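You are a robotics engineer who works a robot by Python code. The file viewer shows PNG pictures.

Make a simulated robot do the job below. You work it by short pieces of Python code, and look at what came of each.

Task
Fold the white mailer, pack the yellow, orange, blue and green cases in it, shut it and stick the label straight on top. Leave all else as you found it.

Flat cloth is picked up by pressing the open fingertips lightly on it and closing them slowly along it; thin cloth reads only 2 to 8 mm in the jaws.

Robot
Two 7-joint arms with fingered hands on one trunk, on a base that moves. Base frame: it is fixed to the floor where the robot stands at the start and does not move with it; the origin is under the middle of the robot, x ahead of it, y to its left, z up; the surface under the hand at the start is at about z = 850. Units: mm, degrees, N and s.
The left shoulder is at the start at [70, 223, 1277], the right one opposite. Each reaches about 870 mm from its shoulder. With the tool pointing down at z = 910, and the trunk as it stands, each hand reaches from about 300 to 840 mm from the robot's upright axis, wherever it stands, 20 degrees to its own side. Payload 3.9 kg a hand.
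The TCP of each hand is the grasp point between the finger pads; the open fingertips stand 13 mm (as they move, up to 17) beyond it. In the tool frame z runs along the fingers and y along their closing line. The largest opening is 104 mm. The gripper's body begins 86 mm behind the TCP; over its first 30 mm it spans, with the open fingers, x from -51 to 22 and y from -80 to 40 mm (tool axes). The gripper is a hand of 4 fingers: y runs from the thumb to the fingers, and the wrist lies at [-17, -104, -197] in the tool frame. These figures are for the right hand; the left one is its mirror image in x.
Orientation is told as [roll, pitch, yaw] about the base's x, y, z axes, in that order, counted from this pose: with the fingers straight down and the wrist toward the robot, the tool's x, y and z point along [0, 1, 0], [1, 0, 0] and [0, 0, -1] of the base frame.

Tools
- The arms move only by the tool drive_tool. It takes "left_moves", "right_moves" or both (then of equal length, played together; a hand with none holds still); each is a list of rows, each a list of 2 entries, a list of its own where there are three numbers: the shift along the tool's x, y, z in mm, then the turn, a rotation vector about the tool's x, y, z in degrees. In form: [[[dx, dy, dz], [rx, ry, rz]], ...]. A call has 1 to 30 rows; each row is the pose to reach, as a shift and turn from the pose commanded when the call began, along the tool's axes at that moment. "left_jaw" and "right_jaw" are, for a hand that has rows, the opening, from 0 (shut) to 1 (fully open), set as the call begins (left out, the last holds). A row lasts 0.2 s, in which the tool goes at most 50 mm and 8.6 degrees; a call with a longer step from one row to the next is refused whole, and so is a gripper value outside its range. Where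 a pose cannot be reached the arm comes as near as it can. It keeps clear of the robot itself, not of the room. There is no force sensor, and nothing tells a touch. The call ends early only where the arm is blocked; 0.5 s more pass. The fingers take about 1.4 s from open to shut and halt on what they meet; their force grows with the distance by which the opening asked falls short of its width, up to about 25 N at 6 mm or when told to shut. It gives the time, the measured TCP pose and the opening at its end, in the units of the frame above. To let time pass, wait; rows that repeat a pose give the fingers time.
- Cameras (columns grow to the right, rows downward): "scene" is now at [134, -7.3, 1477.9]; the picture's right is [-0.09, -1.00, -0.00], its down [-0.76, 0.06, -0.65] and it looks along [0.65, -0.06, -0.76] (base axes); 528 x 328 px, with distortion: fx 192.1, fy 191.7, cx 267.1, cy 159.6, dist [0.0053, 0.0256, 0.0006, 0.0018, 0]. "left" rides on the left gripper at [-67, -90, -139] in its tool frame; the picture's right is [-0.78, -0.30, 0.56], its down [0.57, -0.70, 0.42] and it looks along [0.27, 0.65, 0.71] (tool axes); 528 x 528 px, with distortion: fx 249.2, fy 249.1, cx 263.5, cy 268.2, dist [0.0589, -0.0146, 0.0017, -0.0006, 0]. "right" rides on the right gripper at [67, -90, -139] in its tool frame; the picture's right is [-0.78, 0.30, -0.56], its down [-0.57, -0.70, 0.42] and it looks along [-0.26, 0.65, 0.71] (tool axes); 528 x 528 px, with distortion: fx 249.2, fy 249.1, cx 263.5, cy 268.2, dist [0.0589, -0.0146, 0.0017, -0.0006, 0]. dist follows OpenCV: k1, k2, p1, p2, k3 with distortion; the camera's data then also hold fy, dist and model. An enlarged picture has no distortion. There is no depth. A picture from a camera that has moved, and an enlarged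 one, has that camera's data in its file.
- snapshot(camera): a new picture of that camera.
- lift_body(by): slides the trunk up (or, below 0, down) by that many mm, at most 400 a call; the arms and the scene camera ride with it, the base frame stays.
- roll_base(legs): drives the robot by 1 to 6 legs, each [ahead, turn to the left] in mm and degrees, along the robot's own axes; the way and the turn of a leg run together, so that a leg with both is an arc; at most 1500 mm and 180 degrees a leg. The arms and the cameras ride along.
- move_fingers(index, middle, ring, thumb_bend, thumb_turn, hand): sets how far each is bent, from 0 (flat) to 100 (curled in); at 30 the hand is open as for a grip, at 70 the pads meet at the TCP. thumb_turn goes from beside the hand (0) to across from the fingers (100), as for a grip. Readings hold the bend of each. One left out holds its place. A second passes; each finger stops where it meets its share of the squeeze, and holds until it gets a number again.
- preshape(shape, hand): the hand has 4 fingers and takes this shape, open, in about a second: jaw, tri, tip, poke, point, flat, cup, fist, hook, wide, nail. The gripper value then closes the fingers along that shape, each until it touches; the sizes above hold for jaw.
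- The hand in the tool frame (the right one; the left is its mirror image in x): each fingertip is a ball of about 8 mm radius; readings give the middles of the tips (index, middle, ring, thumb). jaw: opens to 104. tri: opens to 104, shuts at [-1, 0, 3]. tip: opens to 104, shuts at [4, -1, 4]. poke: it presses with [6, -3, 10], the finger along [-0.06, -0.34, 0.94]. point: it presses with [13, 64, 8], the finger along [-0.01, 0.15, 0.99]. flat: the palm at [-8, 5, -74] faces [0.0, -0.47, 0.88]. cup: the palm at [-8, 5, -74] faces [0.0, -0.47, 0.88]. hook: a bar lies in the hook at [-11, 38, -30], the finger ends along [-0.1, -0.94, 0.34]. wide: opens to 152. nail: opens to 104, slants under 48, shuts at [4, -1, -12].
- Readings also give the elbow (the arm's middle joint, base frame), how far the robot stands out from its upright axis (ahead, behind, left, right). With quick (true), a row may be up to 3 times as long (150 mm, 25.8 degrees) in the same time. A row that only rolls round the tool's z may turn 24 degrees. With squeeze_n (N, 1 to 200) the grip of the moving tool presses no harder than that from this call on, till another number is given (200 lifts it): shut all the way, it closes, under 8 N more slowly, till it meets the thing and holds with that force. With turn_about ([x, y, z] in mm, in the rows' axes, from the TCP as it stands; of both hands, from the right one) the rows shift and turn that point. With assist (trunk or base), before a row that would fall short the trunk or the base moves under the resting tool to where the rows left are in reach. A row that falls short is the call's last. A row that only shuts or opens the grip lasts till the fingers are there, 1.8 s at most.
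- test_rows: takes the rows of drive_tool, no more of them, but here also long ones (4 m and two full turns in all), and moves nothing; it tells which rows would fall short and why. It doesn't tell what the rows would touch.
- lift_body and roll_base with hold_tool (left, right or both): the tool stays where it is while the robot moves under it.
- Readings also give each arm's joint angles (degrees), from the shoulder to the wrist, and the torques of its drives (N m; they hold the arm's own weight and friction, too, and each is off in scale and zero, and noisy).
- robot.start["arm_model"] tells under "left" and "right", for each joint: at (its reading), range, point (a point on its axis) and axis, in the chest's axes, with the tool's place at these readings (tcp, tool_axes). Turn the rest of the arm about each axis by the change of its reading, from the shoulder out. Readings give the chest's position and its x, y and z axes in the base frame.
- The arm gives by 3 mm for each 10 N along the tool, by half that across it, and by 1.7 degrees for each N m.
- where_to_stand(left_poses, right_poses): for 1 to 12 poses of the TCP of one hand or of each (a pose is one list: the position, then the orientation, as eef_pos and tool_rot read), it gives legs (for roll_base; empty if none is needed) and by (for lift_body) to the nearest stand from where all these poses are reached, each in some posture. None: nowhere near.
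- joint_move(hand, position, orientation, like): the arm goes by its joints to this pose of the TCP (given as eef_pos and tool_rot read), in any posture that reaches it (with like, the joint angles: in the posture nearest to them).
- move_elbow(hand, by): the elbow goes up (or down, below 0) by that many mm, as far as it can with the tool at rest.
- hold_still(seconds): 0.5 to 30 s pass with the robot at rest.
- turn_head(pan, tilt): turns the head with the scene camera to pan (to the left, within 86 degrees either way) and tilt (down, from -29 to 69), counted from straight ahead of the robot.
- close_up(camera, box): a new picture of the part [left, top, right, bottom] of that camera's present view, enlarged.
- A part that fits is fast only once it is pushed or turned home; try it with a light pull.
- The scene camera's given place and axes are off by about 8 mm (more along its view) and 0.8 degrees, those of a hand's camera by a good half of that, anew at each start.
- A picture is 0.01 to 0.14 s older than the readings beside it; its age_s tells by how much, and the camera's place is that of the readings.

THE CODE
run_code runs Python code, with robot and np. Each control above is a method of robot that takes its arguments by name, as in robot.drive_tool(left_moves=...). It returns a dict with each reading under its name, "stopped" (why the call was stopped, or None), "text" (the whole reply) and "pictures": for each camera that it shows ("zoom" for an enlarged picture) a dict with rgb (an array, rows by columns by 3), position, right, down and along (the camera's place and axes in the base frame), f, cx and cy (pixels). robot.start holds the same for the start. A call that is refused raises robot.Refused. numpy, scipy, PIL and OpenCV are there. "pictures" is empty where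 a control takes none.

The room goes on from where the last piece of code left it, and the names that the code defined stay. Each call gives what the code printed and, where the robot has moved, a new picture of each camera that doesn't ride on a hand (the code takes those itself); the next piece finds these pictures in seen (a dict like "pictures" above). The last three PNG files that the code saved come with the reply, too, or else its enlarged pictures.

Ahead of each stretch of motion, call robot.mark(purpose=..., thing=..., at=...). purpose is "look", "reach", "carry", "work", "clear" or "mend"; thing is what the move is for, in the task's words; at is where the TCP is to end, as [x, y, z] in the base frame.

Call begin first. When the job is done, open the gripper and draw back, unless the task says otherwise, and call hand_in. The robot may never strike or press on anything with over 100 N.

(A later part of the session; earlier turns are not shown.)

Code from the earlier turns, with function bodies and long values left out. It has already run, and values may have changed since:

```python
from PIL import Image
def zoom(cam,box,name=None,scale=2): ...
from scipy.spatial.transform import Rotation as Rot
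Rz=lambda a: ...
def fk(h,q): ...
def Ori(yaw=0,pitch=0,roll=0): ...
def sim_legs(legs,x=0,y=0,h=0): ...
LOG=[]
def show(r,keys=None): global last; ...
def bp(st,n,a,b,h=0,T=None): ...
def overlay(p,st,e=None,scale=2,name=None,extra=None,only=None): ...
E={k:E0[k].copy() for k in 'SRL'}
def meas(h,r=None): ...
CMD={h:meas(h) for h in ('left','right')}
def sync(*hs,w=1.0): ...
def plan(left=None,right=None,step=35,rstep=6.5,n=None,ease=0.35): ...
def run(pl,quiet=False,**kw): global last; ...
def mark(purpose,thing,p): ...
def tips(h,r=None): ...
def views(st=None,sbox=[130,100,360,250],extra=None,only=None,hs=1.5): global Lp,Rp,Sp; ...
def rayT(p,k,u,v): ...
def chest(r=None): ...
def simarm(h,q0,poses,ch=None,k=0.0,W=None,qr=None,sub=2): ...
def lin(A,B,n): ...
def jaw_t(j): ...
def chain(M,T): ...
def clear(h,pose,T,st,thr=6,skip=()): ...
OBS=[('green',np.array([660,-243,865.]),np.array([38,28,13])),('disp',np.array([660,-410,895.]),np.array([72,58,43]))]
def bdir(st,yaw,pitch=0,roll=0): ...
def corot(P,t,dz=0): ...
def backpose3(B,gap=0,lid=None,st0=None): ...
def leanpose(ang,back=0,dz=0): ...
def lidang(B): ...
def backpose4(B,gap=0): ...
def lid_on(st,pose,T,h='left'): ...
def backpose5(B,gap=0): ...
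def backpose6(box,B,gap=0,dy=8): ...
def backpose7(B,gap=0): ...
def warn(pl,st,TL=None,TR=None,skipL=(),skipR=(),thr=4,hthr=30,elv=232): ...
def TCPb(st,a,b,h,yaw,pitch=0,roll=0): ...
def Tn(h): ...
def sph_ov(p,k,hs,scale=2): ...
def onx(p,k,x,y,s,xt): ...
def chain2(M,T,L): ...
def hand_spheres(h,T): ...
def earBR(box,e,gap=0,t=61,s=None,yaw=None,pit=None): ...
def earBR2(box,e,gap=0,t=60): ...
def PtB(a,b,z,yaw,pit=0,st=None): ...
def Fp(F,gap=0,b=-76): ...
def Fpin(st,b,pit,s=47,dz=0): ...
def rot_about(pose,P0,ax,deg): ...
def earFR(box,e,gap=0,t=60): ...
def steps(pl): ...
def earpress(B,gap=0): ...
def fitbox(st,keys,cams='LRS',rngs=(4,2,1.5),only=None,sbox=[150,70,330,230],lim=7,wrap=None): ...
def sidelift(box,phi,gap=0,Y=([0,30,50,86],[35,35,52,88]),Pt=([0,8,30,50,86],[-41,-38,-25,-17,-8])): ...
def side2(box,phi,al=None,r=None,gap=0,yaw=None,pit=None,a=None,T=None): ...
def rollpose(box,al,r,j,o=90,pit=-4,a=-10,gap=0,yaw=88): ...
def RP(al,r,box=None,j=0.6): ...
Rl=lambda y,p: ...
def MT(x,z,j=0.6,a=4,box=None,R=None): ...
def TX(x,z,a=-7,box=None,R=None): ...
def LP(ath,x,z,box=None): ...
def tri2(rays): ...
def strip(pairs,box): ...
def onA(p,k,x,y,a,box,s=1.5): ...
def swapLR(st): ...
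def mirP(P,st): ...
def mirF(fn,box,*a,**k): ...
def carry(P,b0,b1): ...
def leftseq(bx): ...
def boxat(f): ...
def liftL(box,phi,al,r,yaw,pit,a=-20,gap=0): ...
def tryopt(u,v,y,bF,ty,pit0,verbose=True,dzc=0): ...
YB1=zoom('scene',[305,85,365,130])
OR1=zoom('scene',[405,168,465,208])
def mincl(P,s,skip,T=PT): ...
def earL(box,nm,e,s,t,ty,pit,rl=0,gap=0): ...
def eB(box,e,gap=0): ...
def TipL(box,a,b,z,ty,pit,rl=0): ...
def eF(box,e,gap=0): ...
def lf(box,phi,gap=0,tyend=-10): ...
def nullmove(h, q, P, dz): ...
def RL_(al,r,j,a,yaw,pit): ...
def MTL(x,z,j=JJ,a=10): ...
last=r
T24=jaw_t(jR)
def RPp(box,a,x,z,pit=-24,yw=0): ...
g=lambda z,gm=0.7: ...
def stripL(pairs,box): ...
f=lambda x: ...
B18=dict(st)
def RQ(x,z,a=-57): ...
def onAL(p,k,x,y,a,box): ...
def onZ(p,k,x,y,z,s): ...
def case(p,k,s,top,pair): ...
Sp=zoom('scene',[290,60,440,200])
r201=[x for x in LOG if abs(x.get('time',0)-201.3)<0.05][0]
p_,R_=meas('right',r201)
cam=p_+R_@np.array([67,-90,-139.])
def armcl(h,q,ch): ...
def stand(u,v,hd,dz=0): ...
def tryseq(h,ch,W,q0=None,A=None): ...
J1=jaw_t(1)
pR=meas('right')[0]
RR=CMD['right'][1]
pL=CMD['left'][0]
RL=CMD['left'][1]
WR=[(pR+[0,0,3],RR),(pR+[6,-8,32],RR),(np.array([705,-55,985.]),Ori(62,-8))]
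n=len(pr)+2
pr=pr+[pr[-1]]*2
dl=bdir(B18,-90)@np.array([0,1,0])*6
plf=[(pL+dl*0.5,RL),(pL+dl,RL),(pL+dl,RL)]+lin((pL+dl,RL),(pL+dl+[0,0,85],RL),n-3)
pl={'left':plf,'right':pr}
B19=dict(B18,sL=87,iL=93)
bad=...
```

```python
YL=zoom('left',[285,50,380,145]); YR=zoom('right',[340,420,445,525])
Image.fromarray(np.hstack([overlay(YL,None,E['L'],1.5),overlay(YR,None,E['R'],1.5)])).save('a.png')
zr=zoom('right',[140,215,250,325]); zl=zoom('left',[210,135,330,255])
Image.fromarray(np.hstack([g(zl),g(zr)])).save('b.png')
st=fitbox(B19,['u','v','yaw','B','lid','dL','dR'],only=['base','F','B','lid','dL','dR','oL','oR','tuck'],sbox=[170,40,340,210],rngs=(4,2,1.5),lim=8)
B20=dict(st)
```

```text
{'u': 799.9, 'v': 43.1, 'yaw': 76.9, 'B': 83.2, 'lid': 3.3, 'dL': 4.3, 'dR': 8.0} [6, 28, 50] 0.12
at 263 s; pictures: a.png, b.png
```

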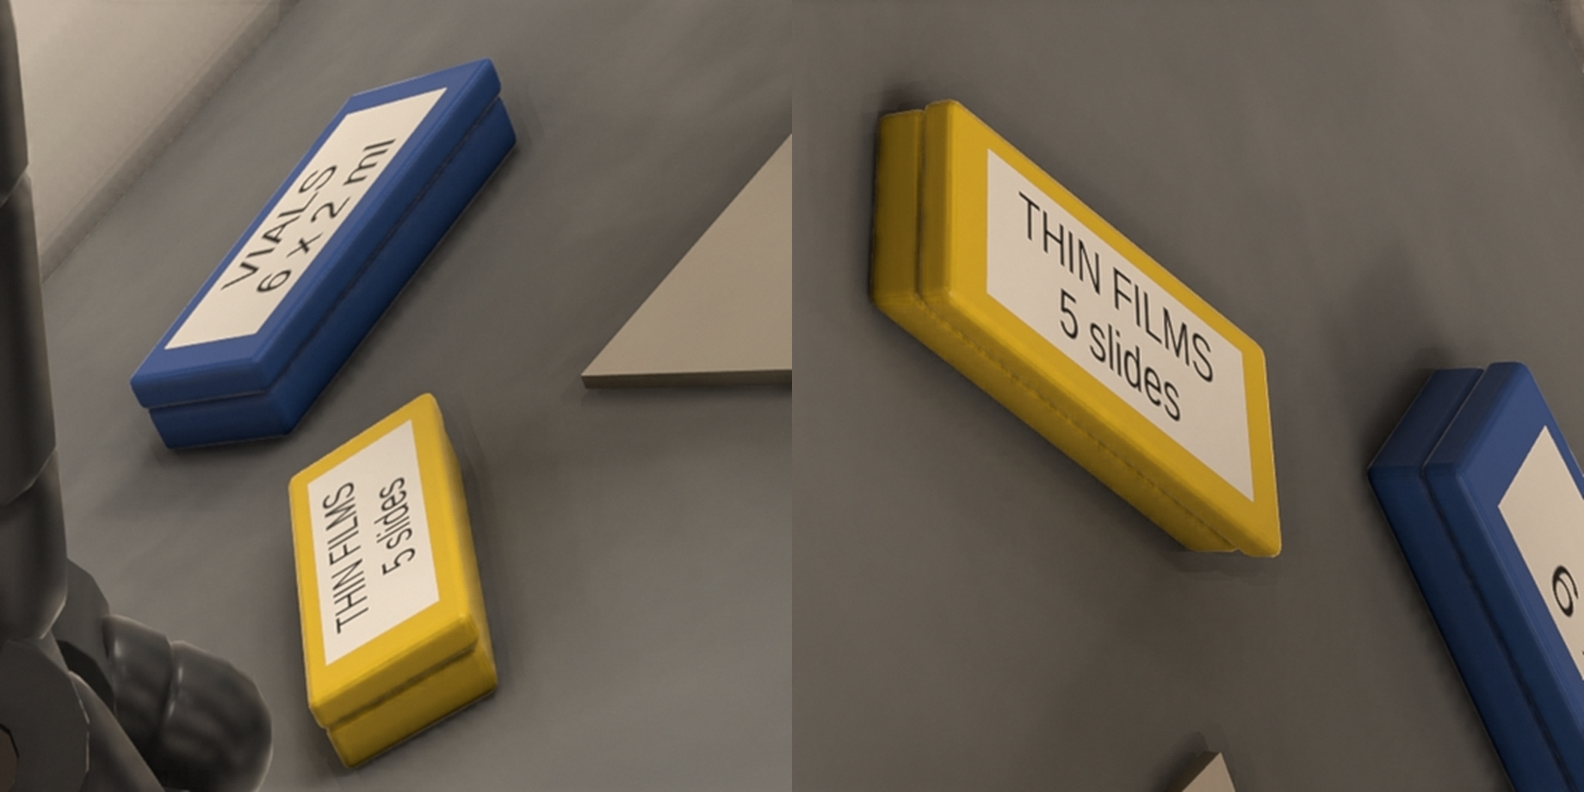

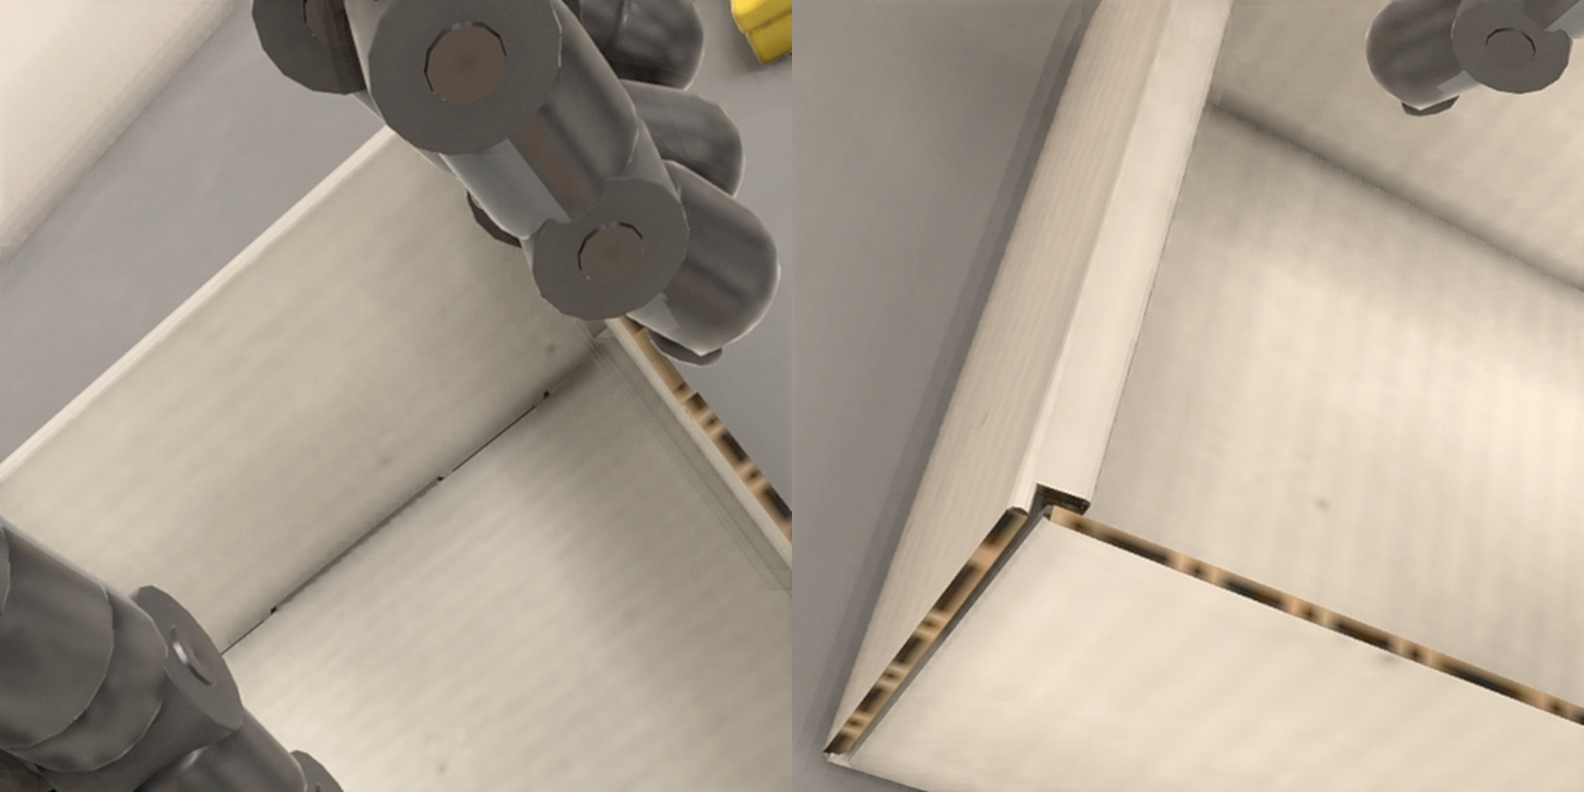

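```python
def ry(p,k,x,y,s): return rayT(p,k,(x+.5)/s-.5,(y+.5)/s-.5)
Yl=[]
for l,r_,s_ in zip([(327,665),(307,485),(412,420),(440,600)],[(988,150),(1243,352),(1253,502),(988,293)],[(489,601),(660,488),(728,533),(555,648)]):
    X,e=tri2([ry(YL,'L',*l,1.5),ry(YR,'R',r_[0]-792,r_[1],1.5),ry(YB1,'S',*s_,2.5)]); Yl.append(X); print(X.round(1),round(e,1))
Yl=np.array(Yl); print('yellow',Yl.mean(0).round(1),np.degrees(np.arctan2(*(Yl[1]+Yl[2]-Yl[0]-Yl[3])[[1,0]])))
for l,r_,s_ in [((165,349),(1546,427),(798,277)),((255,334),(1498,506),(815,352))]:
    X,e=tri2([ry(YL,'L',*l,1.5),ry(YR,'R',r_[0]-792,r_[1],1.5),ry(YB1,'S',*s_,2.5)]); print(X.round(1),round(e,1)); zb=X[2]
X,e=tri2([ry(YL,'L',346,115,1.5),ry(YB1,'S',1069,287,2.5)]); print(X.round(1),e)
Bl=np.array([onZ(YL,'L',x,y,zb,1.5) for x,y in [(165,349),(346,115),(447,88),(255,334)]]); print('blue',Bl.round(1).tolist(),Bl.mean(0).round(1))
zy=Yl[:,2].mean()
for nm,p,k,z,pts in [('Y',YR,'R',zy-1.5,[(955-792,98),(1264-792,348),(1281-792,556),(935-792,300)]),('B',YL,'L',zb-1.5,[(131,383),(352,96),(492,58),(266,365)])]:
    P=np.array([onZ(p,k,x,y,z,1.5) for x,y in pts]); print(nm,P.round().tolist(),P.mean(0).round(1),[round(np.linalg.norm(P[(i+1)%4]-P[i]),1) for i in range(4)])
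X,e=tri2([ry(YL,'L',582,376,1.5),ry(YR,'R',1221-792,753,1.5),ry(YB1,'S',827,625,2.5)]); print('foot',X.round(1),e)
```

```text
[ 939.3 -146.4  870.3] 0.6
[ 994.  -184.8  870.3] 0.7
[ 980.9 -203.1  870.2] 0.6
[ 926.2 -164.4  870.5] 0.5
yellow [ 960.1 -174.7  870.3] -35.14328887351433
[1087.3 -213.9  872.4] 0.4
[1057.3 -220.   872. ] 0.7
[1103.6 -285.6  871.2] 0.2902641098214422
blue [[1088.0, -214.3, 872.0], [1102.3, -284.6, 872.0], [1070.9, -290.5, 872.0], [1057.4, -220.0, 872.0]] [1079.7 -252.3  872. ]
Y [[937.0, -138.0, 869.0], [1004.0, -185.0, 869.0], [986.0, -211.0, 869.0], [914.0, -163.0, 869.0]] [ 960.3 -174.1  868.8] [np.float64(82.8), np.float64(31.2), np.float64(86.1), np.float64(33.5)]
B [[1093.0, -205.0, 871.0], [1111.0, -293.0, 871.0], [1068.0, -301.0, 871.0], [1046.0, -213.0, 871.0]] [1079.2 -253.   870.5] [np.float64(89.1), np.float64(44.0), np.float64(89.9), np.float64(47.7)]
foot [ 971.2 -233.2  854.5] 0.7365193640296495
at 263 s; pictures: none, as the robot has not moved
```

```python
def tri_t(j):
    T=jaw_t(j); T[2]=[-30,-10,-62]; return T
ZT=852.8
CASES={'yellow':dict(c=np.array([960.1,-174.7]),yaw=-35.1,L=84,b=-66),'orange':dict(c=np.array([676.,-549.]),yaw=71.5,L=69,b=-16),'blue':dict(c=np.array([1079.6,-252.4]),yaw=-78.7,L=89.5,b=40),'green':dict(c=np.array([651.,-238.]),yaw=-20,L=57,b=89)}
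def Gp(nm,dz=0,rl=0): c=CASES[nm]; return (np.array([*c['c'],ZT+14.5+dz]),Ori(c['yaw'],0,rl))
def Pp_(nm,dz=0,box=None): box=box or B20; return (bp(box,'base',0,CASES[nm]['b'],0)+[0,0,15.3+dz],bdir(box,0))
for ch in [stand(300,-32,22),stand(315,-20,22)]:
    print(ch[0])
    W=[]
    for nm in CASES:
        T=tri_t(min(1,(CASES[nm]['L']+16)/104))
        W+=[(nm+'H',Gp(nm,85),T),(nm,Gp(nm),T),(nm+'H',Gp(nm,100),T),('boxH',Pp_(nm,100),T),('box',Pp_(nm),T),('boxH',Pp_(nm,95),T)]
    q0=simarm('right',last['right_joint angles'],lin(CMD['right'],(np.array([680,-150,990.]),Ori(0,0)),10),k=0.01,sub=1)[-1][0]
    tryseq('right',ch,[w for i,w in enumerate(W)],q0)
    break
for nm in CASES:
    T=tri_t(min(1,(CASES[nm]['L']+10)/104)); print(nm,clear('right',Pp_(nm),T,B20,14,('base',)))
```

```text
[ 300.  -32. 1286.]
   yellowH q=[ 15  50 -26 107  14 -94  88] el=[ 616. -368. 1105.] e=0 sheet(arm)=(np.float64(73.0), array([ 865., -128., 1149.])) None
   yellow  q=[ 13  46 -32  96   8 -84  92] el=[ 603. -357. 1085.] e=0 sheet(arm)=(np.float64(59.0), array([ 865., -128., 1064.])) None
   yellowH q=[ 15  49 -24 108  14 -96  87] el=[ 617. -366. 1104.] e=0 sheet(arm)=(np.float64(78.0), array([ 865., -128., 1164.])) None
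   boxH    q=[ 28  59 -37 115  68 -58  -8] el=[ 661. -370. 1158.] e=0 sheet(arm)=(np.float64(117.0), array([ 858.,  -78., 1166.])) None
   box     q=[ 24  52 -44 104  62 -49 -14] el=[ 646. -354. 1122.] e=0 sheet(arm)=(np.float64(93.0), array([ 858.,  -78., 1066.])) None
   boxH    q=[ 28  58 -38 114  68 -57  -8] el=[ 660. -369. 1156.] e=0 sheet(arm)=(np.float64(116.0), array([ 858.,  -78., 1161.])) None
   orangeH q=[-59  56  49  94 115 -83 -91] el=[ 358. -490. 1232.] e=0 sheet(arm)=(np.float64(216.0), array([ 659., -653., 1149.])) None
   orange  q=[-49  54  36  86 109 -78 -98] el=[ 378. -484. 1193.] e=0 sheet(arm)=(np.float64(175.0), array([ 659., -653., 1064.])) None
   orangeH q=[-58  55  51  95 114 -85 -90] el=[ 354. -489. 1230.] e=0 sheet(arm)=(np.float64(224.0), array([ 659., -653., 1164.])) None
   boxH    q=[ 22  56 -35 123  59 -61  -1] el=[ 640. -374. 1135.] e=0 sheet(arm)=(np.float64(149.0), array([ 808.,  -66., 1166.])) None
   box     q=[ 18  50 -43 113  52 -51  -7] el=[ 621. -361. 1104.] e=0 sheet(arm)=(np.float64(124.0), array([ 808.,  -66., 1066.])) None
   boxH    q=[ 22  56 -36 123  59 -60  -1] el=[ 640. -374. 1136.] e=0 sheet(arm)=(np.float64(148.0), array([ 808.,  -66., 1161.])) None
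   blueH   q=[ 44  34 -20  51   7 -98 102] el=[ 706. -241. 1139.] e=0 sheet(arm)=(np.float64(21.0), array([1043., -153., 1149.])) None
   blue    q=[ 47  28 -25  32   8 -84 107] el=[ 706. -208. 1136.] e=0 sheet(arm)=(np.float64(26.0), array([1043., -153., 1064.])) None
   blueH   q=[  44   34  -19   52    6 -100  101] el=[ 707. -241. 1141.] e=0 sheet(arm)=(np.float64(27.0), array([1043., -153., 1164.])) None
   boxH    q=[ 15  51 -36 131  49 -66   4] el=[ 615. -371. 1106.] e=0 sheet(arm)=(np.float64(185.0), array([ 753.,  -53., 1166.])) None
   box     q=[ 11  47 -43 120  41 -54  -1] el=[ 590. -364. 1082.] e=0 sheet(arm)=(np.float64(161.0), array([ 753.,  -53., 1066.])) None
   boxH    q=[ 16  52 -37 131  49 -65   4] el=[ 616. -372. 1109.] e=0 sheet(arm)=(np.float64(183.0), array([ 753.,  -53., 1161.])) None
   greenH  q=[-64  32 -15 144 -25 -70  69] el=[ 248. -407. 1173.] e=101 sheet(arm)=(np.float64(267.0), array([ 538., -241., 1084.])) None
   green   q=[-57  28 -19 139 -30 -61  74] el=[ 259. -391. 1140.] e=0 sheet(arm)=(np.float64(251.0), array([ 547., -218., 1064.])) None
   greenH  q=[-66  30 -14 144 -25 -71  66] el=[ 238. -399. 1178.] e=128 sheet(arm)=(np.float64(271.0), array([ 533., -247., 1083.])) None
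   boxH    q=[  6  38 -34 137  37 -76   2] el=[ 563. -341. 1051.] e=0 sheet(arm)=(np.float64(220.0), array([ 705.,  -42., 1166.])) None
   box     q=[  1  37 -40 125  31 -62  -4] el=[ 534. -347. 1043.] e=0 sheet(arm)=(np.float64(202.0), array([ 705.,  -42., 1066.])) None
   boxH    q=[  7  39 -35 136  37 -75   2] el=[ 565. -346. 1055.] e=0 sheet(arm)=(np.float64(219.0), array([ 705.,  -42., 1161.])) None
yellow {'B': 'mid2:13', 'eBR': 'rng1:12', 'sR': 'rng1:8', 'iR': 'rng1:8', 'table': 'mid3:5'}
orange {'table': 'mid3:5'}
blue {'B': 'mid2:12', 'table': 'mid3:5'}
green {'eBL': 'idx1:10', 'oL': 'idx1:12', 'sL': 'idx1:6', 'iL': 'idx1:6', 'table': 'mid3:5'}
at 263 s; pictures: none, as the robot has not moved
```

```python
WL=[(np.array([650,75,1040.]),Ori(-6,-8)),(np.array([612,100,1140.]),Ori(4,-18)),(np.array([600,120,1205.]),Ori(10,-25))]
WR=[(np.array([690,-130,992.]),Ori(30,-4)),(np.array([670,-205,990.]),Ori(-8,0))]
pl=plan(left=WL,right=WR,step=32,rstep=7); steps(pl)
bad=warn(pl,B20,TL=jaw_t(.4),TR=jaw_t(.4),thr=12,elv=234)
# ride check
def ride(P,leg,f_=1.0):
    b0=np.array([110.7,-113.7]); x=sim_legs([[leg[0]*f_,leg[1]*f_]],b0[0],b0[1],15.7); Rr_=Rz(x[2]-15.7)
    return (np.array([x[0],x[1],0])+Rr_@(P[0]-[*b0,0]),Rr_@P[1])
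leg=[208,10]
oL=simarm('left',last['left_joint angles'],pl['left'],k=0.01,sub=1)[-1]; oR=simarm('right',last['right_joint angles'],pl['right'],k=0.01,sub=1)[-1]
for f_ in (0,.25,.5,.75,1):
    PL_,PR_=ride(pl['left'][-1],leg,f_),ride(pl['right'][-1],leg,f_)
    print(PL_[0].round(),clear('left',PL_,jaw_t(.4),B20,40),ride((oL[1],np.eye(3)),leg,f_)[0].round(),'|',PR_[0].round(),clear('right',PR_,jaw_t(1),B20,40),ride((oR[1],np.eye(3)),leg,f_)[0].round())
if bad==0:
    mark('reach','yellow case',Gp('yellow')[0])
    r=run(pl)
```

```text
left max step 25.2 3.2
right max step 15.3 6.9
left q [ 29.  21. -29. 136.  -1. -97.  38.] el [ 264.  242. 1061.] max v 242 err 0 rows 12
right q [ 14.  55. -34. 129.  17. -90.  76.] el [ 383. -497. 1118.] max v -471 err 0 rows 12
[ 600.  120. 1205.] {} [ 264.  242. 1061.] | [ 670. -205.  990.] {} [ 383. -497. 1118.]
[ 639.  156. 1205.] {} [ 298.  264. 1061.] | [ 723. -165.  990.] {} [ 449. -470. 1118.]
[ 677.  194. 1205.] {} [ 331.  287. 1061.] | [ 775. -123.  990.] {} [ 514. -440. 1118.]
[ 712.  234. 1205.] {} [ 363.  311. 1061.] | [824. -79. 990.] {} [ 578. -407. 1118.]
[ 746.  275. 1205.] {} [ 394.  337. 1061.] | [872. -33. 990.] {} [ 640. -371. 1118.]
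at 263 s; pictures: none, as the robot has not moved
```

```python
WL=[(np.array([650,70,1040.]),Ori(-3,-8)),(np.array([615,78,1140.]),Ori(10,-16)),(np.array([605,88,1205.]),Ori(19,-22))]
pl=plan(left=WL,right=WR,step=32,rstep=7); steps(pl)
bad=warn(pl,B20,TL=jaw_t(.4),TR=jaw_t(.4),thr=12,elv=234)
oL=simarm('left',last['left_joint angles'],pl['left'],k=0.01,sub=1)[-1]
for f_ in (0,.5,.75,1):
    PL_=ride(pl['left'][-1],leg,f_); print(PL_[0].round(),clear('left',PL_,jaw_t(.4),B20,40),ride((oL[1],np.eye(3)),leg,f_)[0].round())
if bad==0:
    mark('reach','yellow case',Gp('yellow')[0])
    r=run(pl)
```

```text
left max step 24.6 3.5
right max step 15.3 6.9
left q [  36.   14.  -36.  129.  -11. -108.   45.] el [ 302.  209. 1072.] max v 225 err 0 rows 12
right q [ 14.  55. -34. 129.  17. -90.  76.] el [ 383. -497. 1118.] max v -471 err 0 rows 12
[ 605.   88. 1205.] {} [ 302.  209. 1072.]
[ 684.  163. 1205.] {} [ 372.  257. 1072.]
[ 721.  203. 1205.] {} [ 406.  283. 1072.]
[ 757.  244. 1205.] {} [ 438.  311. 1072.]
t=265.5 stopped=None
 left: p=[ 607.4   88.4 1205.9] rpy=[ -0.  -21.7  19. ] w=41.9 jaw bend=[54.0, 54.0, 54.0, 54.0, 100.0] q=[  37   14  -35  128  -10 -108   45] el=[ 303.  205. 1072.]
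 right: p=[ 670.9 -204.6  990.6] rpy=[ 0.1  0.2 -8.3] w=41.8 jaw bend=[54.0, 54.0, 54.0, 54.0, 100.0] q=[ 15  55 -34 128  18 -90  76] el=[ 381. -500. 1121.]
 base=[ 110.7 -113.7] hd=15.7 chest z=1285.5
 dev left [2.4 0.4 0.9] [-0.1  0.3 -0. ]
 dev right [0.9 0.4 0.6] [ 0.1  0.2 -0.3]
at 265 s; pictures: scene
```

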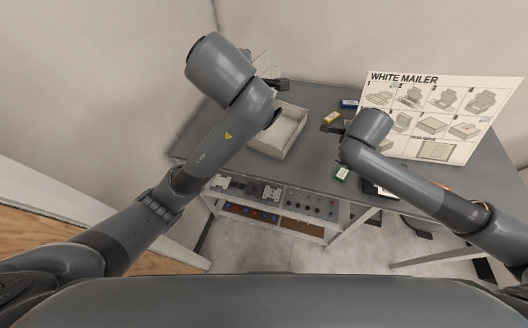

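```python
Sp=zoom('scene',[170,150,400,293])
def arc_pts(c,r,z): return np.array([[c[0]+r*np.cos(t),c[1]+r*np.sin(t),z] for t in np.linspace(-1.2,1.6,20)])
ex=[np.array([[571,450,0],[571,-500,0]]),arc_pts((305,-40),260,0),arc_pts((305,-40),260,250)]
overlay(Sp,None,E['S'],2.5,'b.png',extra=ex)
Rp=robot.snapshot(camera='right')['pictures']['right']; overlay(Rp,None,E['R'],1.5,'a.png',extra=ex)
```

```text
at 265 s; pictures: b.png, a.png
```

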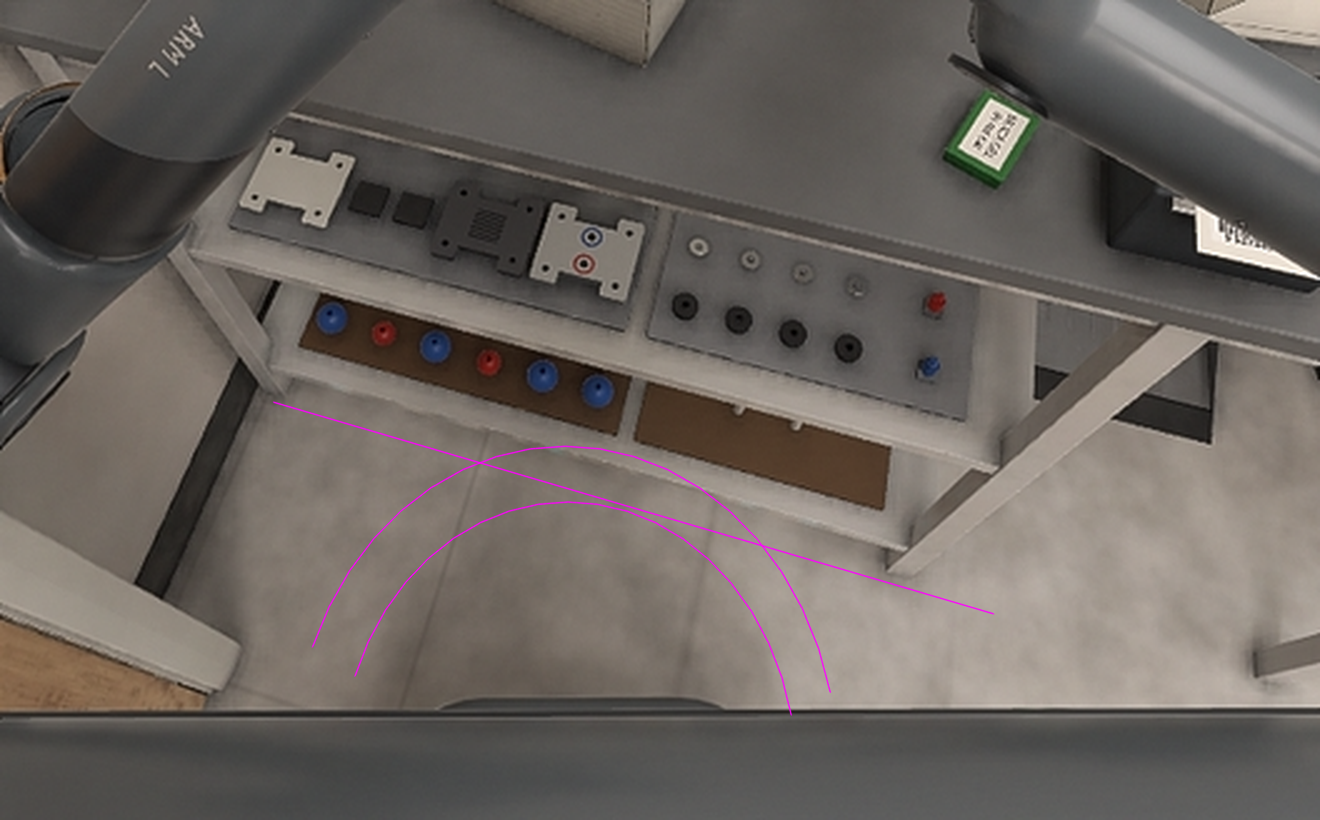

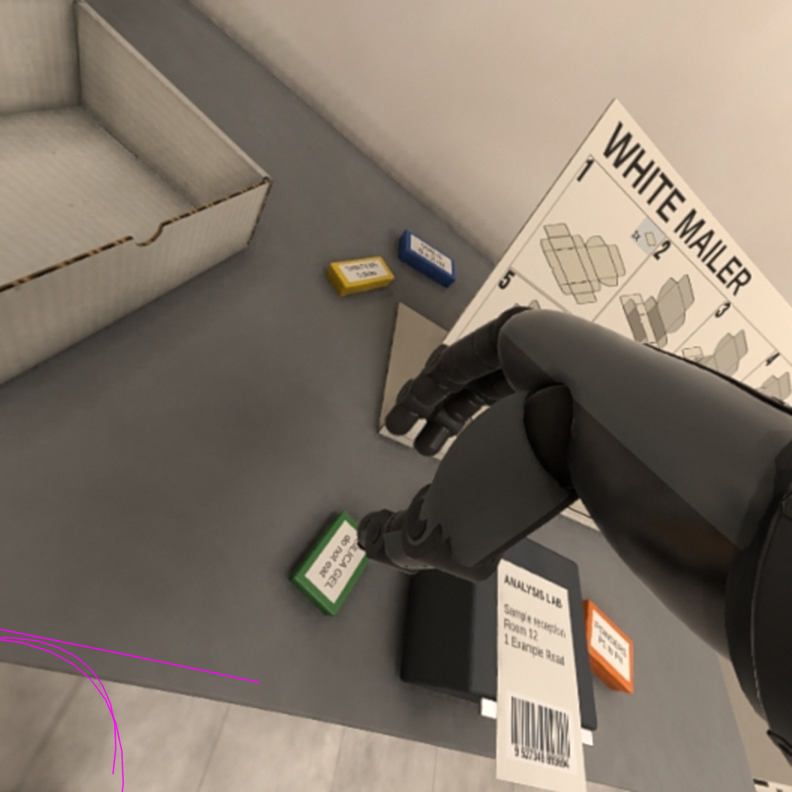

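```python
for px,py in [(580,698),(445,705),(720,706)]:
    print([(z,(Rz(-15.7)@(onZ(Sp,'S',px,py,z,2.5)-[110.7,-113.7,0]))[:2].round().tolist()) for z in (100,200,300,400,1000)])
print('legs',onZ(Sp,'S',900,575,0,2.5).round(),onZ(Sp,'S',283,398,0,2.5).round())
for z in (80,120,160): print('shelf',z,onZ(Sp,'S',620,468,z,2.5).round(),onZ(Sp,'S',900,550,z,2.5).round())
r219=[x for x in LOG if abs(x.get('time',0)-219.4)<0.05][0]
p_,R_=meas('left',r219); cam=p_+R_@np.array([-67,-90,-139.])
for px,py in [(780,659),(700,678),(625,715),(606,750),(606,790)]:
    x=(px/1.5-263.5)/249.2; y=(py/1.5-268.2)/249.1; rr=x*x+y*y; k_=1+.0589*rr-.0146*rr*rr; x/=k_; y/=k_
    d=R_@(x*np.array([-.78,-.30,.56])+y*np.array([.57,-.70,.42])+np.array([.27,.65,.71]))
    print([(z,(Rz(-15.7)@(cam+d*(z-cam[2])/d[2]-[110.7,-113.7,0]))[:2].round().tolist()) for z in (100,200,300)])
```

```text
[(100, [239.0, 3.0]), (200, [231.0, 3.0]), (300, [222.0, 3.0]), (400, [213.0, 2.0]), (1000, [161.0, 1.0])]
[(100, [232.0, 150.0]), (200, [224.0, 140.0]), (300, [216.0, 129.0]), (400, [208.0, 118.0]), (1000, [158.0, 53.0])]
[(100, [232.0, -149.0]), (200, [224.0, -138.0]), (300, [216.0, -127.0]), (400, [208.0, -117.0]), (1000, [159.0, -53.0])]
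legs [ 583. -387.    0.] [579. 439.   0.]
shelf 80 [593. -27.  80.] [ 592. -368.   80.]
shelf 120 [583. -29. 120.] [ 581. -360.  120.]
shelf 160 [572. -30. 160.] [ 571. -352.  160.]
[(100, [217.0, -142.0]), (200, [230.0, -135.0]), (300, [242.0, -128.0])]
[(100, [234.0, -26.0]), (200, [245.0, -31.0]), (300, [256.0, -37.0])]
[(100, [230.0, 116.0]), (200, [241.0, 96.0]), (300, [253.0, 76.0])]
[(100, [201.0, 178.0]), (200, [216.0, 151.0]), (300, [230.0, 124.0])]
[(100, [160.0, 212.0]), (200, [178.0, 182.0]), (300, [197.0, 151.0])]
at 265 s; pictures: none, as the robot has not moved
```

```python
mark('reach','yellow case',Gp('yellow')[0])
r=robot.roll_base(legs=[[184,10]]); show(r); print(r['text'][:200])
sync()
r=robot.preshape(shape='tri',hand='right'); LOG.append(r); last=r; print(r['right_fingertips'],r['right_gripper_width'])
views(B20,sbox=[130,60,400,260],only=['base','F','lid'],extra=[np.vstack([Yl,Yl[:1]]),np.vstack([Bl,Bl[:1]])])
```

```text
t=271.3 stopped=stopped in leg 1: the robot was blocked (the scanner: something stands in the base's way); the commanded pose is now the measured one
 left: p=[ 730.4  229.4 1205.7] rpy=[ -0.1 -21.8  28.5] w=41.9 jaw bend=[54.0, 54.0, 54.0, 54.0, 100.0] q=[  37   14  -35  128  -10 -108   45] el=[ 413.  295. 1074.]
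 right: p=[842.1 -50.2 990.3] rpy=[0.  0.1 1.3] w=41.8 jaw bend=[54.0, 54.0, 54.0, 54.0, 100.0] q=[ 15  55 -34 128  18 -90  76] el=[ 607. -385. 1120.]
 base=[273.1 -52.6] hd=25.5 chest z=1285.3
time: 271.3
left_eef_pos: [765.6, 0.5, 1205.7]
left_tool_rot: [-0.1, -21.8, 11.1]
left_gripper_width: 41.9
left_shape: jaw
left_bend: [54.0, 54.0, 54.0, 54.0, 100.0]
left_fingertips: [[-8.8, 28.4, 4.4
[[11.7, 58.4, 3.4], [-10.9, 58.6, 4.5], [-30.3, -7.2, -48.9], [-0.1, -58.8, 1.4]] 94.4
at 274 s; pictures: scene, a.png, b.png
```

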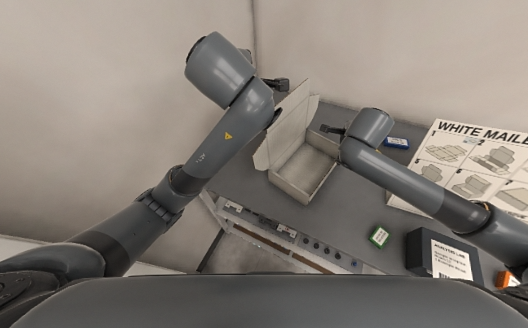

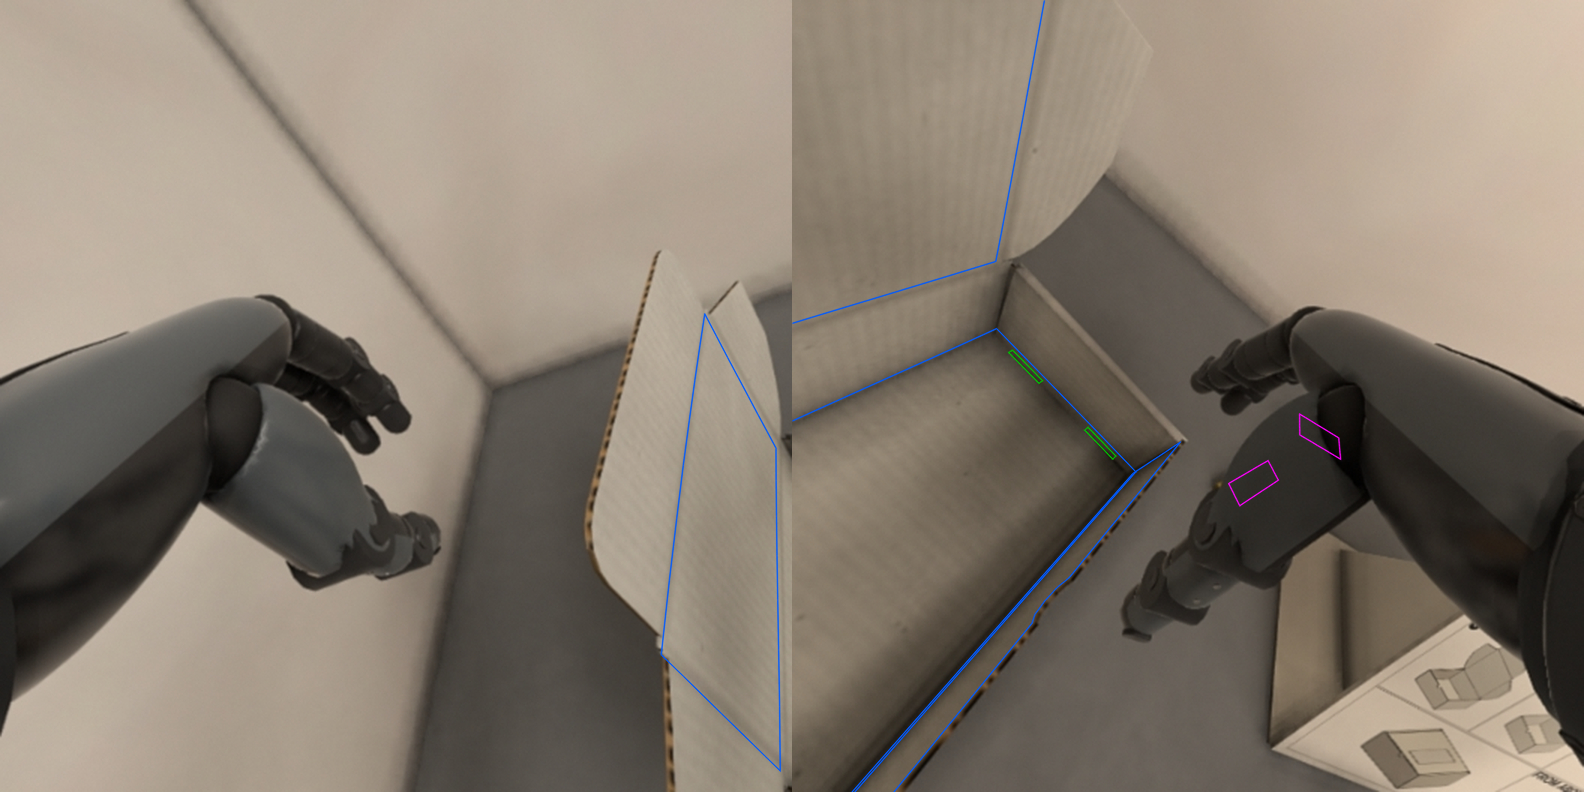

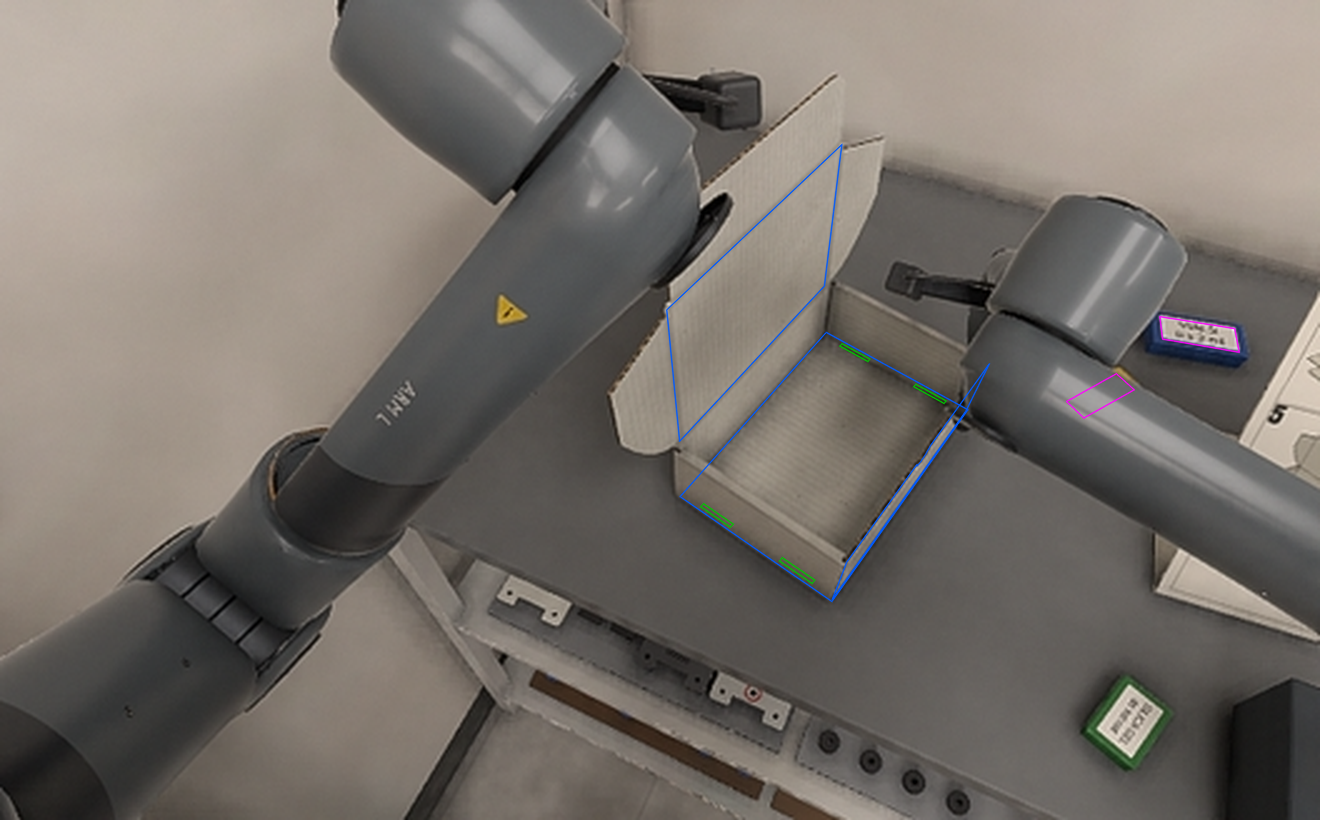

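```python
def tri_t(j):
    T=jaw_t(j); T[2]=[-30,-8,-52]; return T
def go_r(W,T,box,jaw=None,step=32,thr=5,skip=(),extra=None,doit=True,**kw):
    pl=plan(right=W,step=step,rstep=7)
    if extra: pl['right']+=extra
    bad=warn(pl,box,TR=T,thr=thr,skipR=skip)
    o=simarm('right',last['right_joint angles'],pl['right'],k=0.01,sub=1); ac=min(armcl('right',x[0],chest())[0] for x in o); print(' arm-sheet',ac)
    if bad or ac<10 or not doit: print('NOT RUN'); return pl
    if jaw is not None: kw['right_jaw']=jaw
    run(pl,**kw); return None
G=Gp('yellow')
mark('reach','yellow case',G[0])
go_r([(np.array([915,-125,975.]),Ori(-20,0)),(G[0]+[-2,2,62],G[1]),(G[0]+[0,0,40],G[1])],tri_t(1),B20,jaw=1.0)
def outline(c,yaw,L,Wd,z):
    Rr_=Rz(yaw); return np.array([np.array([*c,z])+Rr_@[sx*L/2,sy*Wd/2,0] for sx,sy in [(1,1),(1,-1),(-1,-1),(-1,1),(1,1)]])
tp=tips('right')
views(None,sbox=[250,90,420,200],extra=[np.vstack([Yl,Yl[:1]]),np.vstack([Bl,Bl[:1]]),outline(CASES['yellow']['c'],-35.1,84,32,869)]+[np.array([t,t-[0,0,40]]) for t in tp[[0,1,3]]])
```

```text
right q [ 16.  49. -29.  98.  13. -88.  91.] el [ 609. -365. 1101.] max v -365 err 0 rows 8
 arm-sheet 64.0
t=276.4 stopped=None
 left: p=[ 730.4  229.1 1205.8] rpy=[ -0.1 -21.8  28.5] w=41.9 jaw bend=[54.0, 54.0, 54.0, 54.0, 100.0] q=[  37   14  -35  128  -10 -108   45] el=[ 413.  295. 1074.]
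 right: p=[ 960.1 -174.8  908. ] rpy=[ -0.1  -0.1 -35.1] w=96.3 tri bend=[30.0, 30.0, 95.0, 35.0, 98.0] q=[ 16  51 -31  98  15 -87  93] el=[ 612. -367. 1108.]
 base=[273.1 -52.6] hd=25.5 chest z=1285.1
 dev right [ 0.  -0.1  0.7] [-0.1 -0.  -0. ]
at 278 s; pictures: scene, a.png, b.png
```

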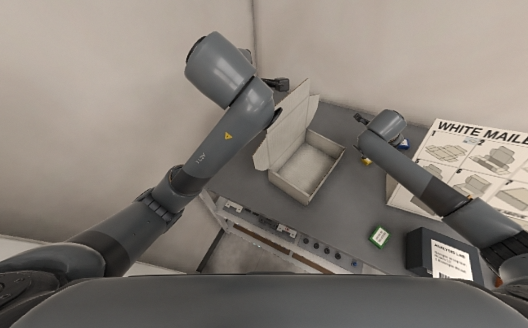

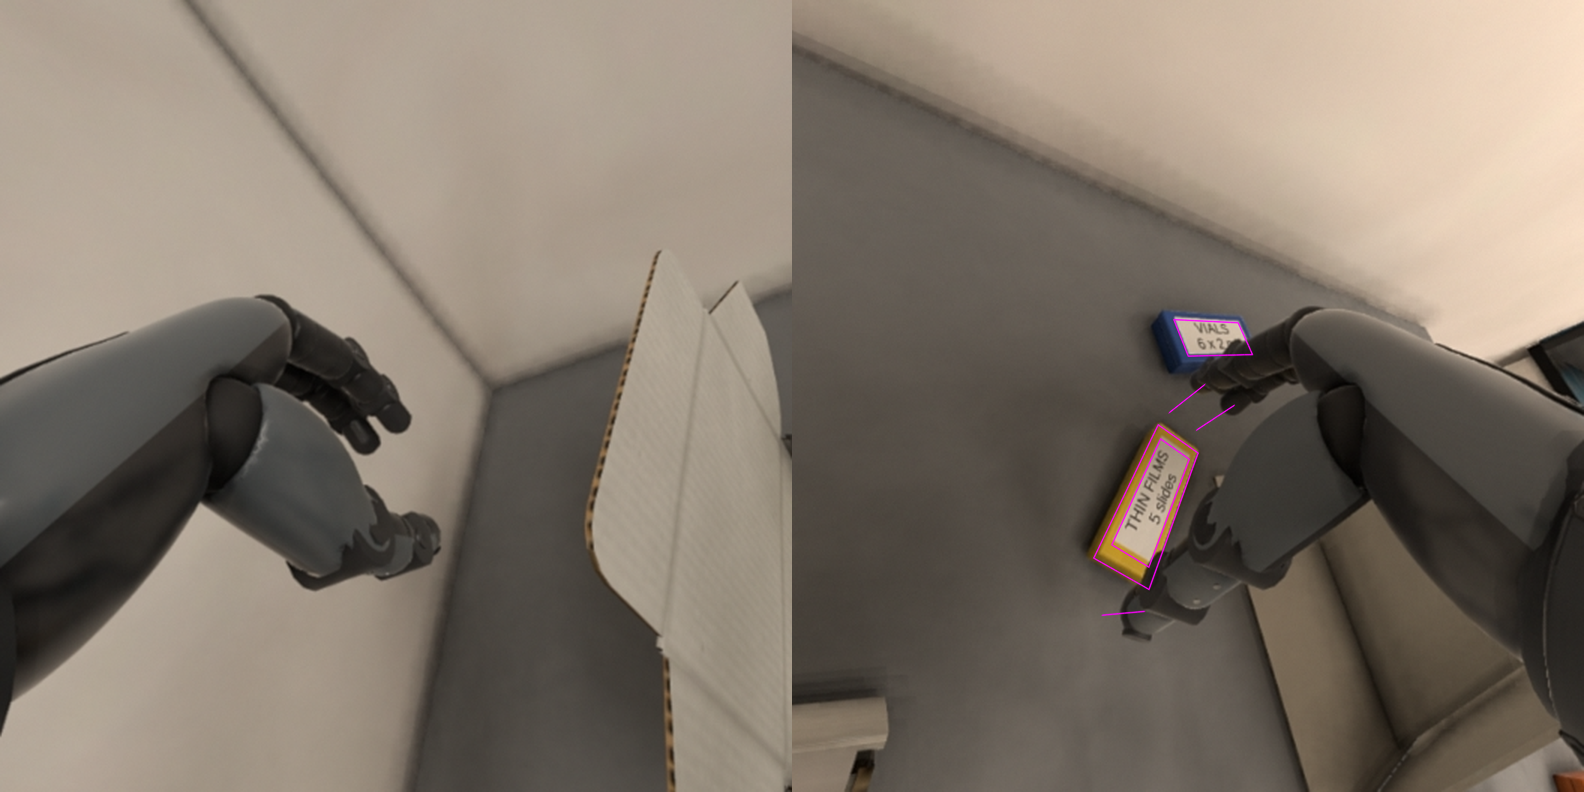

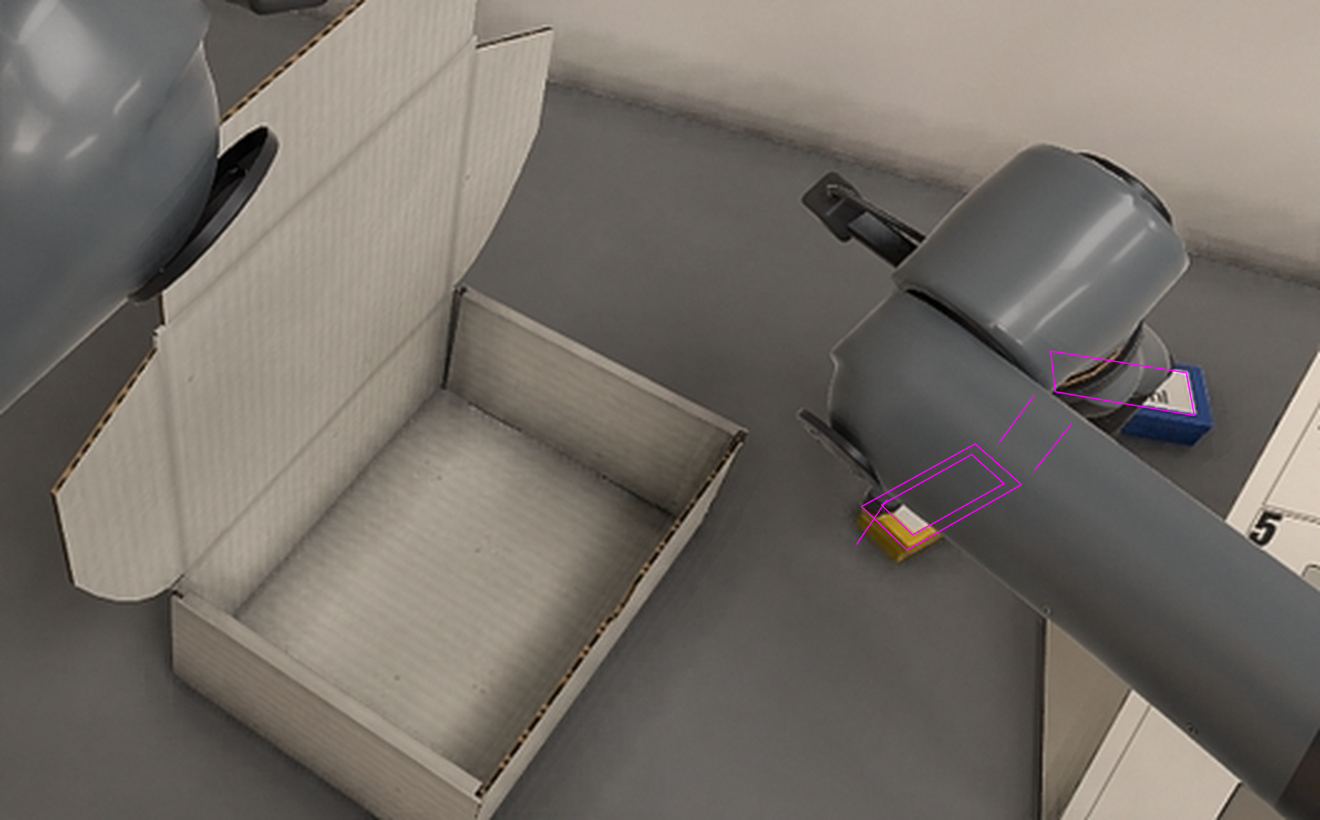

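```python
def Gp(nm,dz=0,rl=0): c=CASES[nm]; return (np.array([*c['c'],ZT+13.7+dz]),Ori(c['yaw'],-1.5,rl))
G=Gp('yellow')
r=run({'right':[(G[0]+[0,0,22],G[1]),(G[0]+[0,0,7],G[1]),G]},quiet=True); print(last['right_fingertips'])
r=run({'right':[G]},right_jaw=0.0,squeeze_n=14); print(last['right_fingertips'])
Rp=robot.snapshot(camera='right')['pictures']['right']; overlay(Rp,None,E['R'],1.5,'a.png',extra=[np.vstack([Yl,Yl[:1]])])
```

```text
dev right [ 0.7  0.4 -1.4] [ 0.  -0.   0.1]
[[11.7, 58.4, 3.4], [-11.2, 60.4, 3.9], [-30.5, -7.2, -54.0], [0.4, -59.9, 1.4]]
t=282.3 stopped=None
 left: p=[ 730.4  229.5 1205.7] rpy=[ -0.1 -21.8  28.5] w=41.9 jaw bend=[54.0, 54.0, 54.0, 54.0, 100.0] q=[  37   14  -35  128  -10 -108   45] el=[ 413.  295. 1074.]
 right: p=[ 960.7 -174.5  865. ] rpy=[  0.   -1.6 -35.1] w=85.6 tri bend=[34.0, 40.0, 95.0, 38.0, 98.0] q=[ 16  48 -34  93  10 -82  95] el=[ 607. -360. 1095.]
 base=[273.1 -52.6] hd=25.5 chest z=1285.1
 dev right [ 0.6  0.2 -1.5] [-0.1 -0.1 -0. ]
[[11.6, 51.3, 4.7], [-10.8, 47.5, 4.4], [-30.5, -7.2, -54.0], [1.0, -52.1, 2.9]]
at 282 s; pictures: scene, a.png
```

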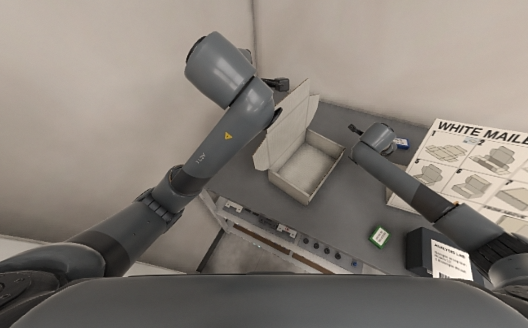

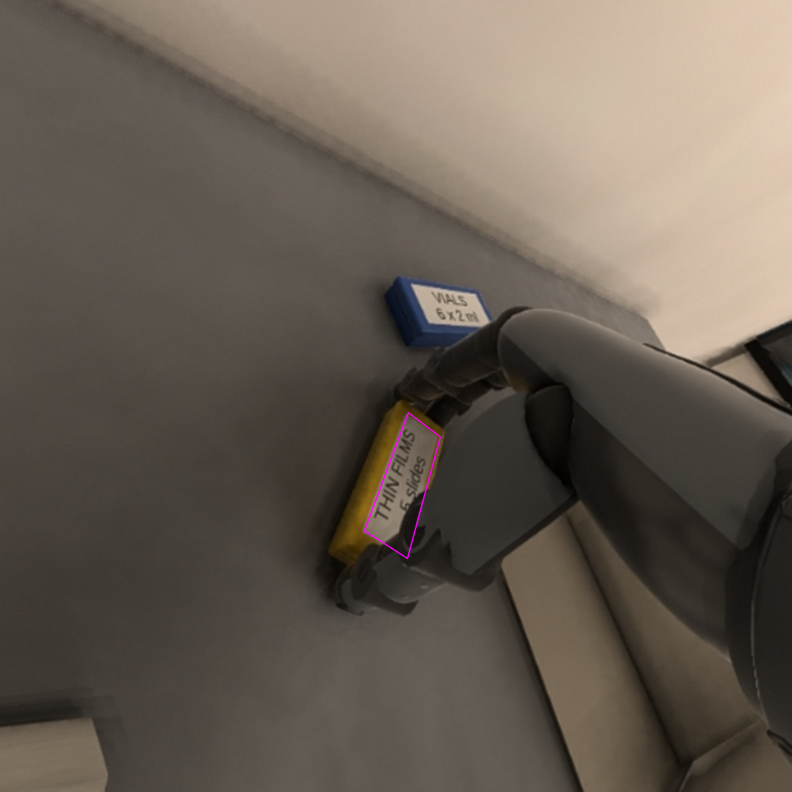

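```python
views(B20,sbox=[130,60,420,260])
print(last['right_fingertips'], last['right_gripper_width'])
```

```text
[[11.6, 51.3, 4.7], [-10.8, 47.5, 4.4], [-30.5, -7.2, -54.0], [1.0, -52.1, 2.9]] 85.6
at 282 s; pictures: a.png, b.png
```

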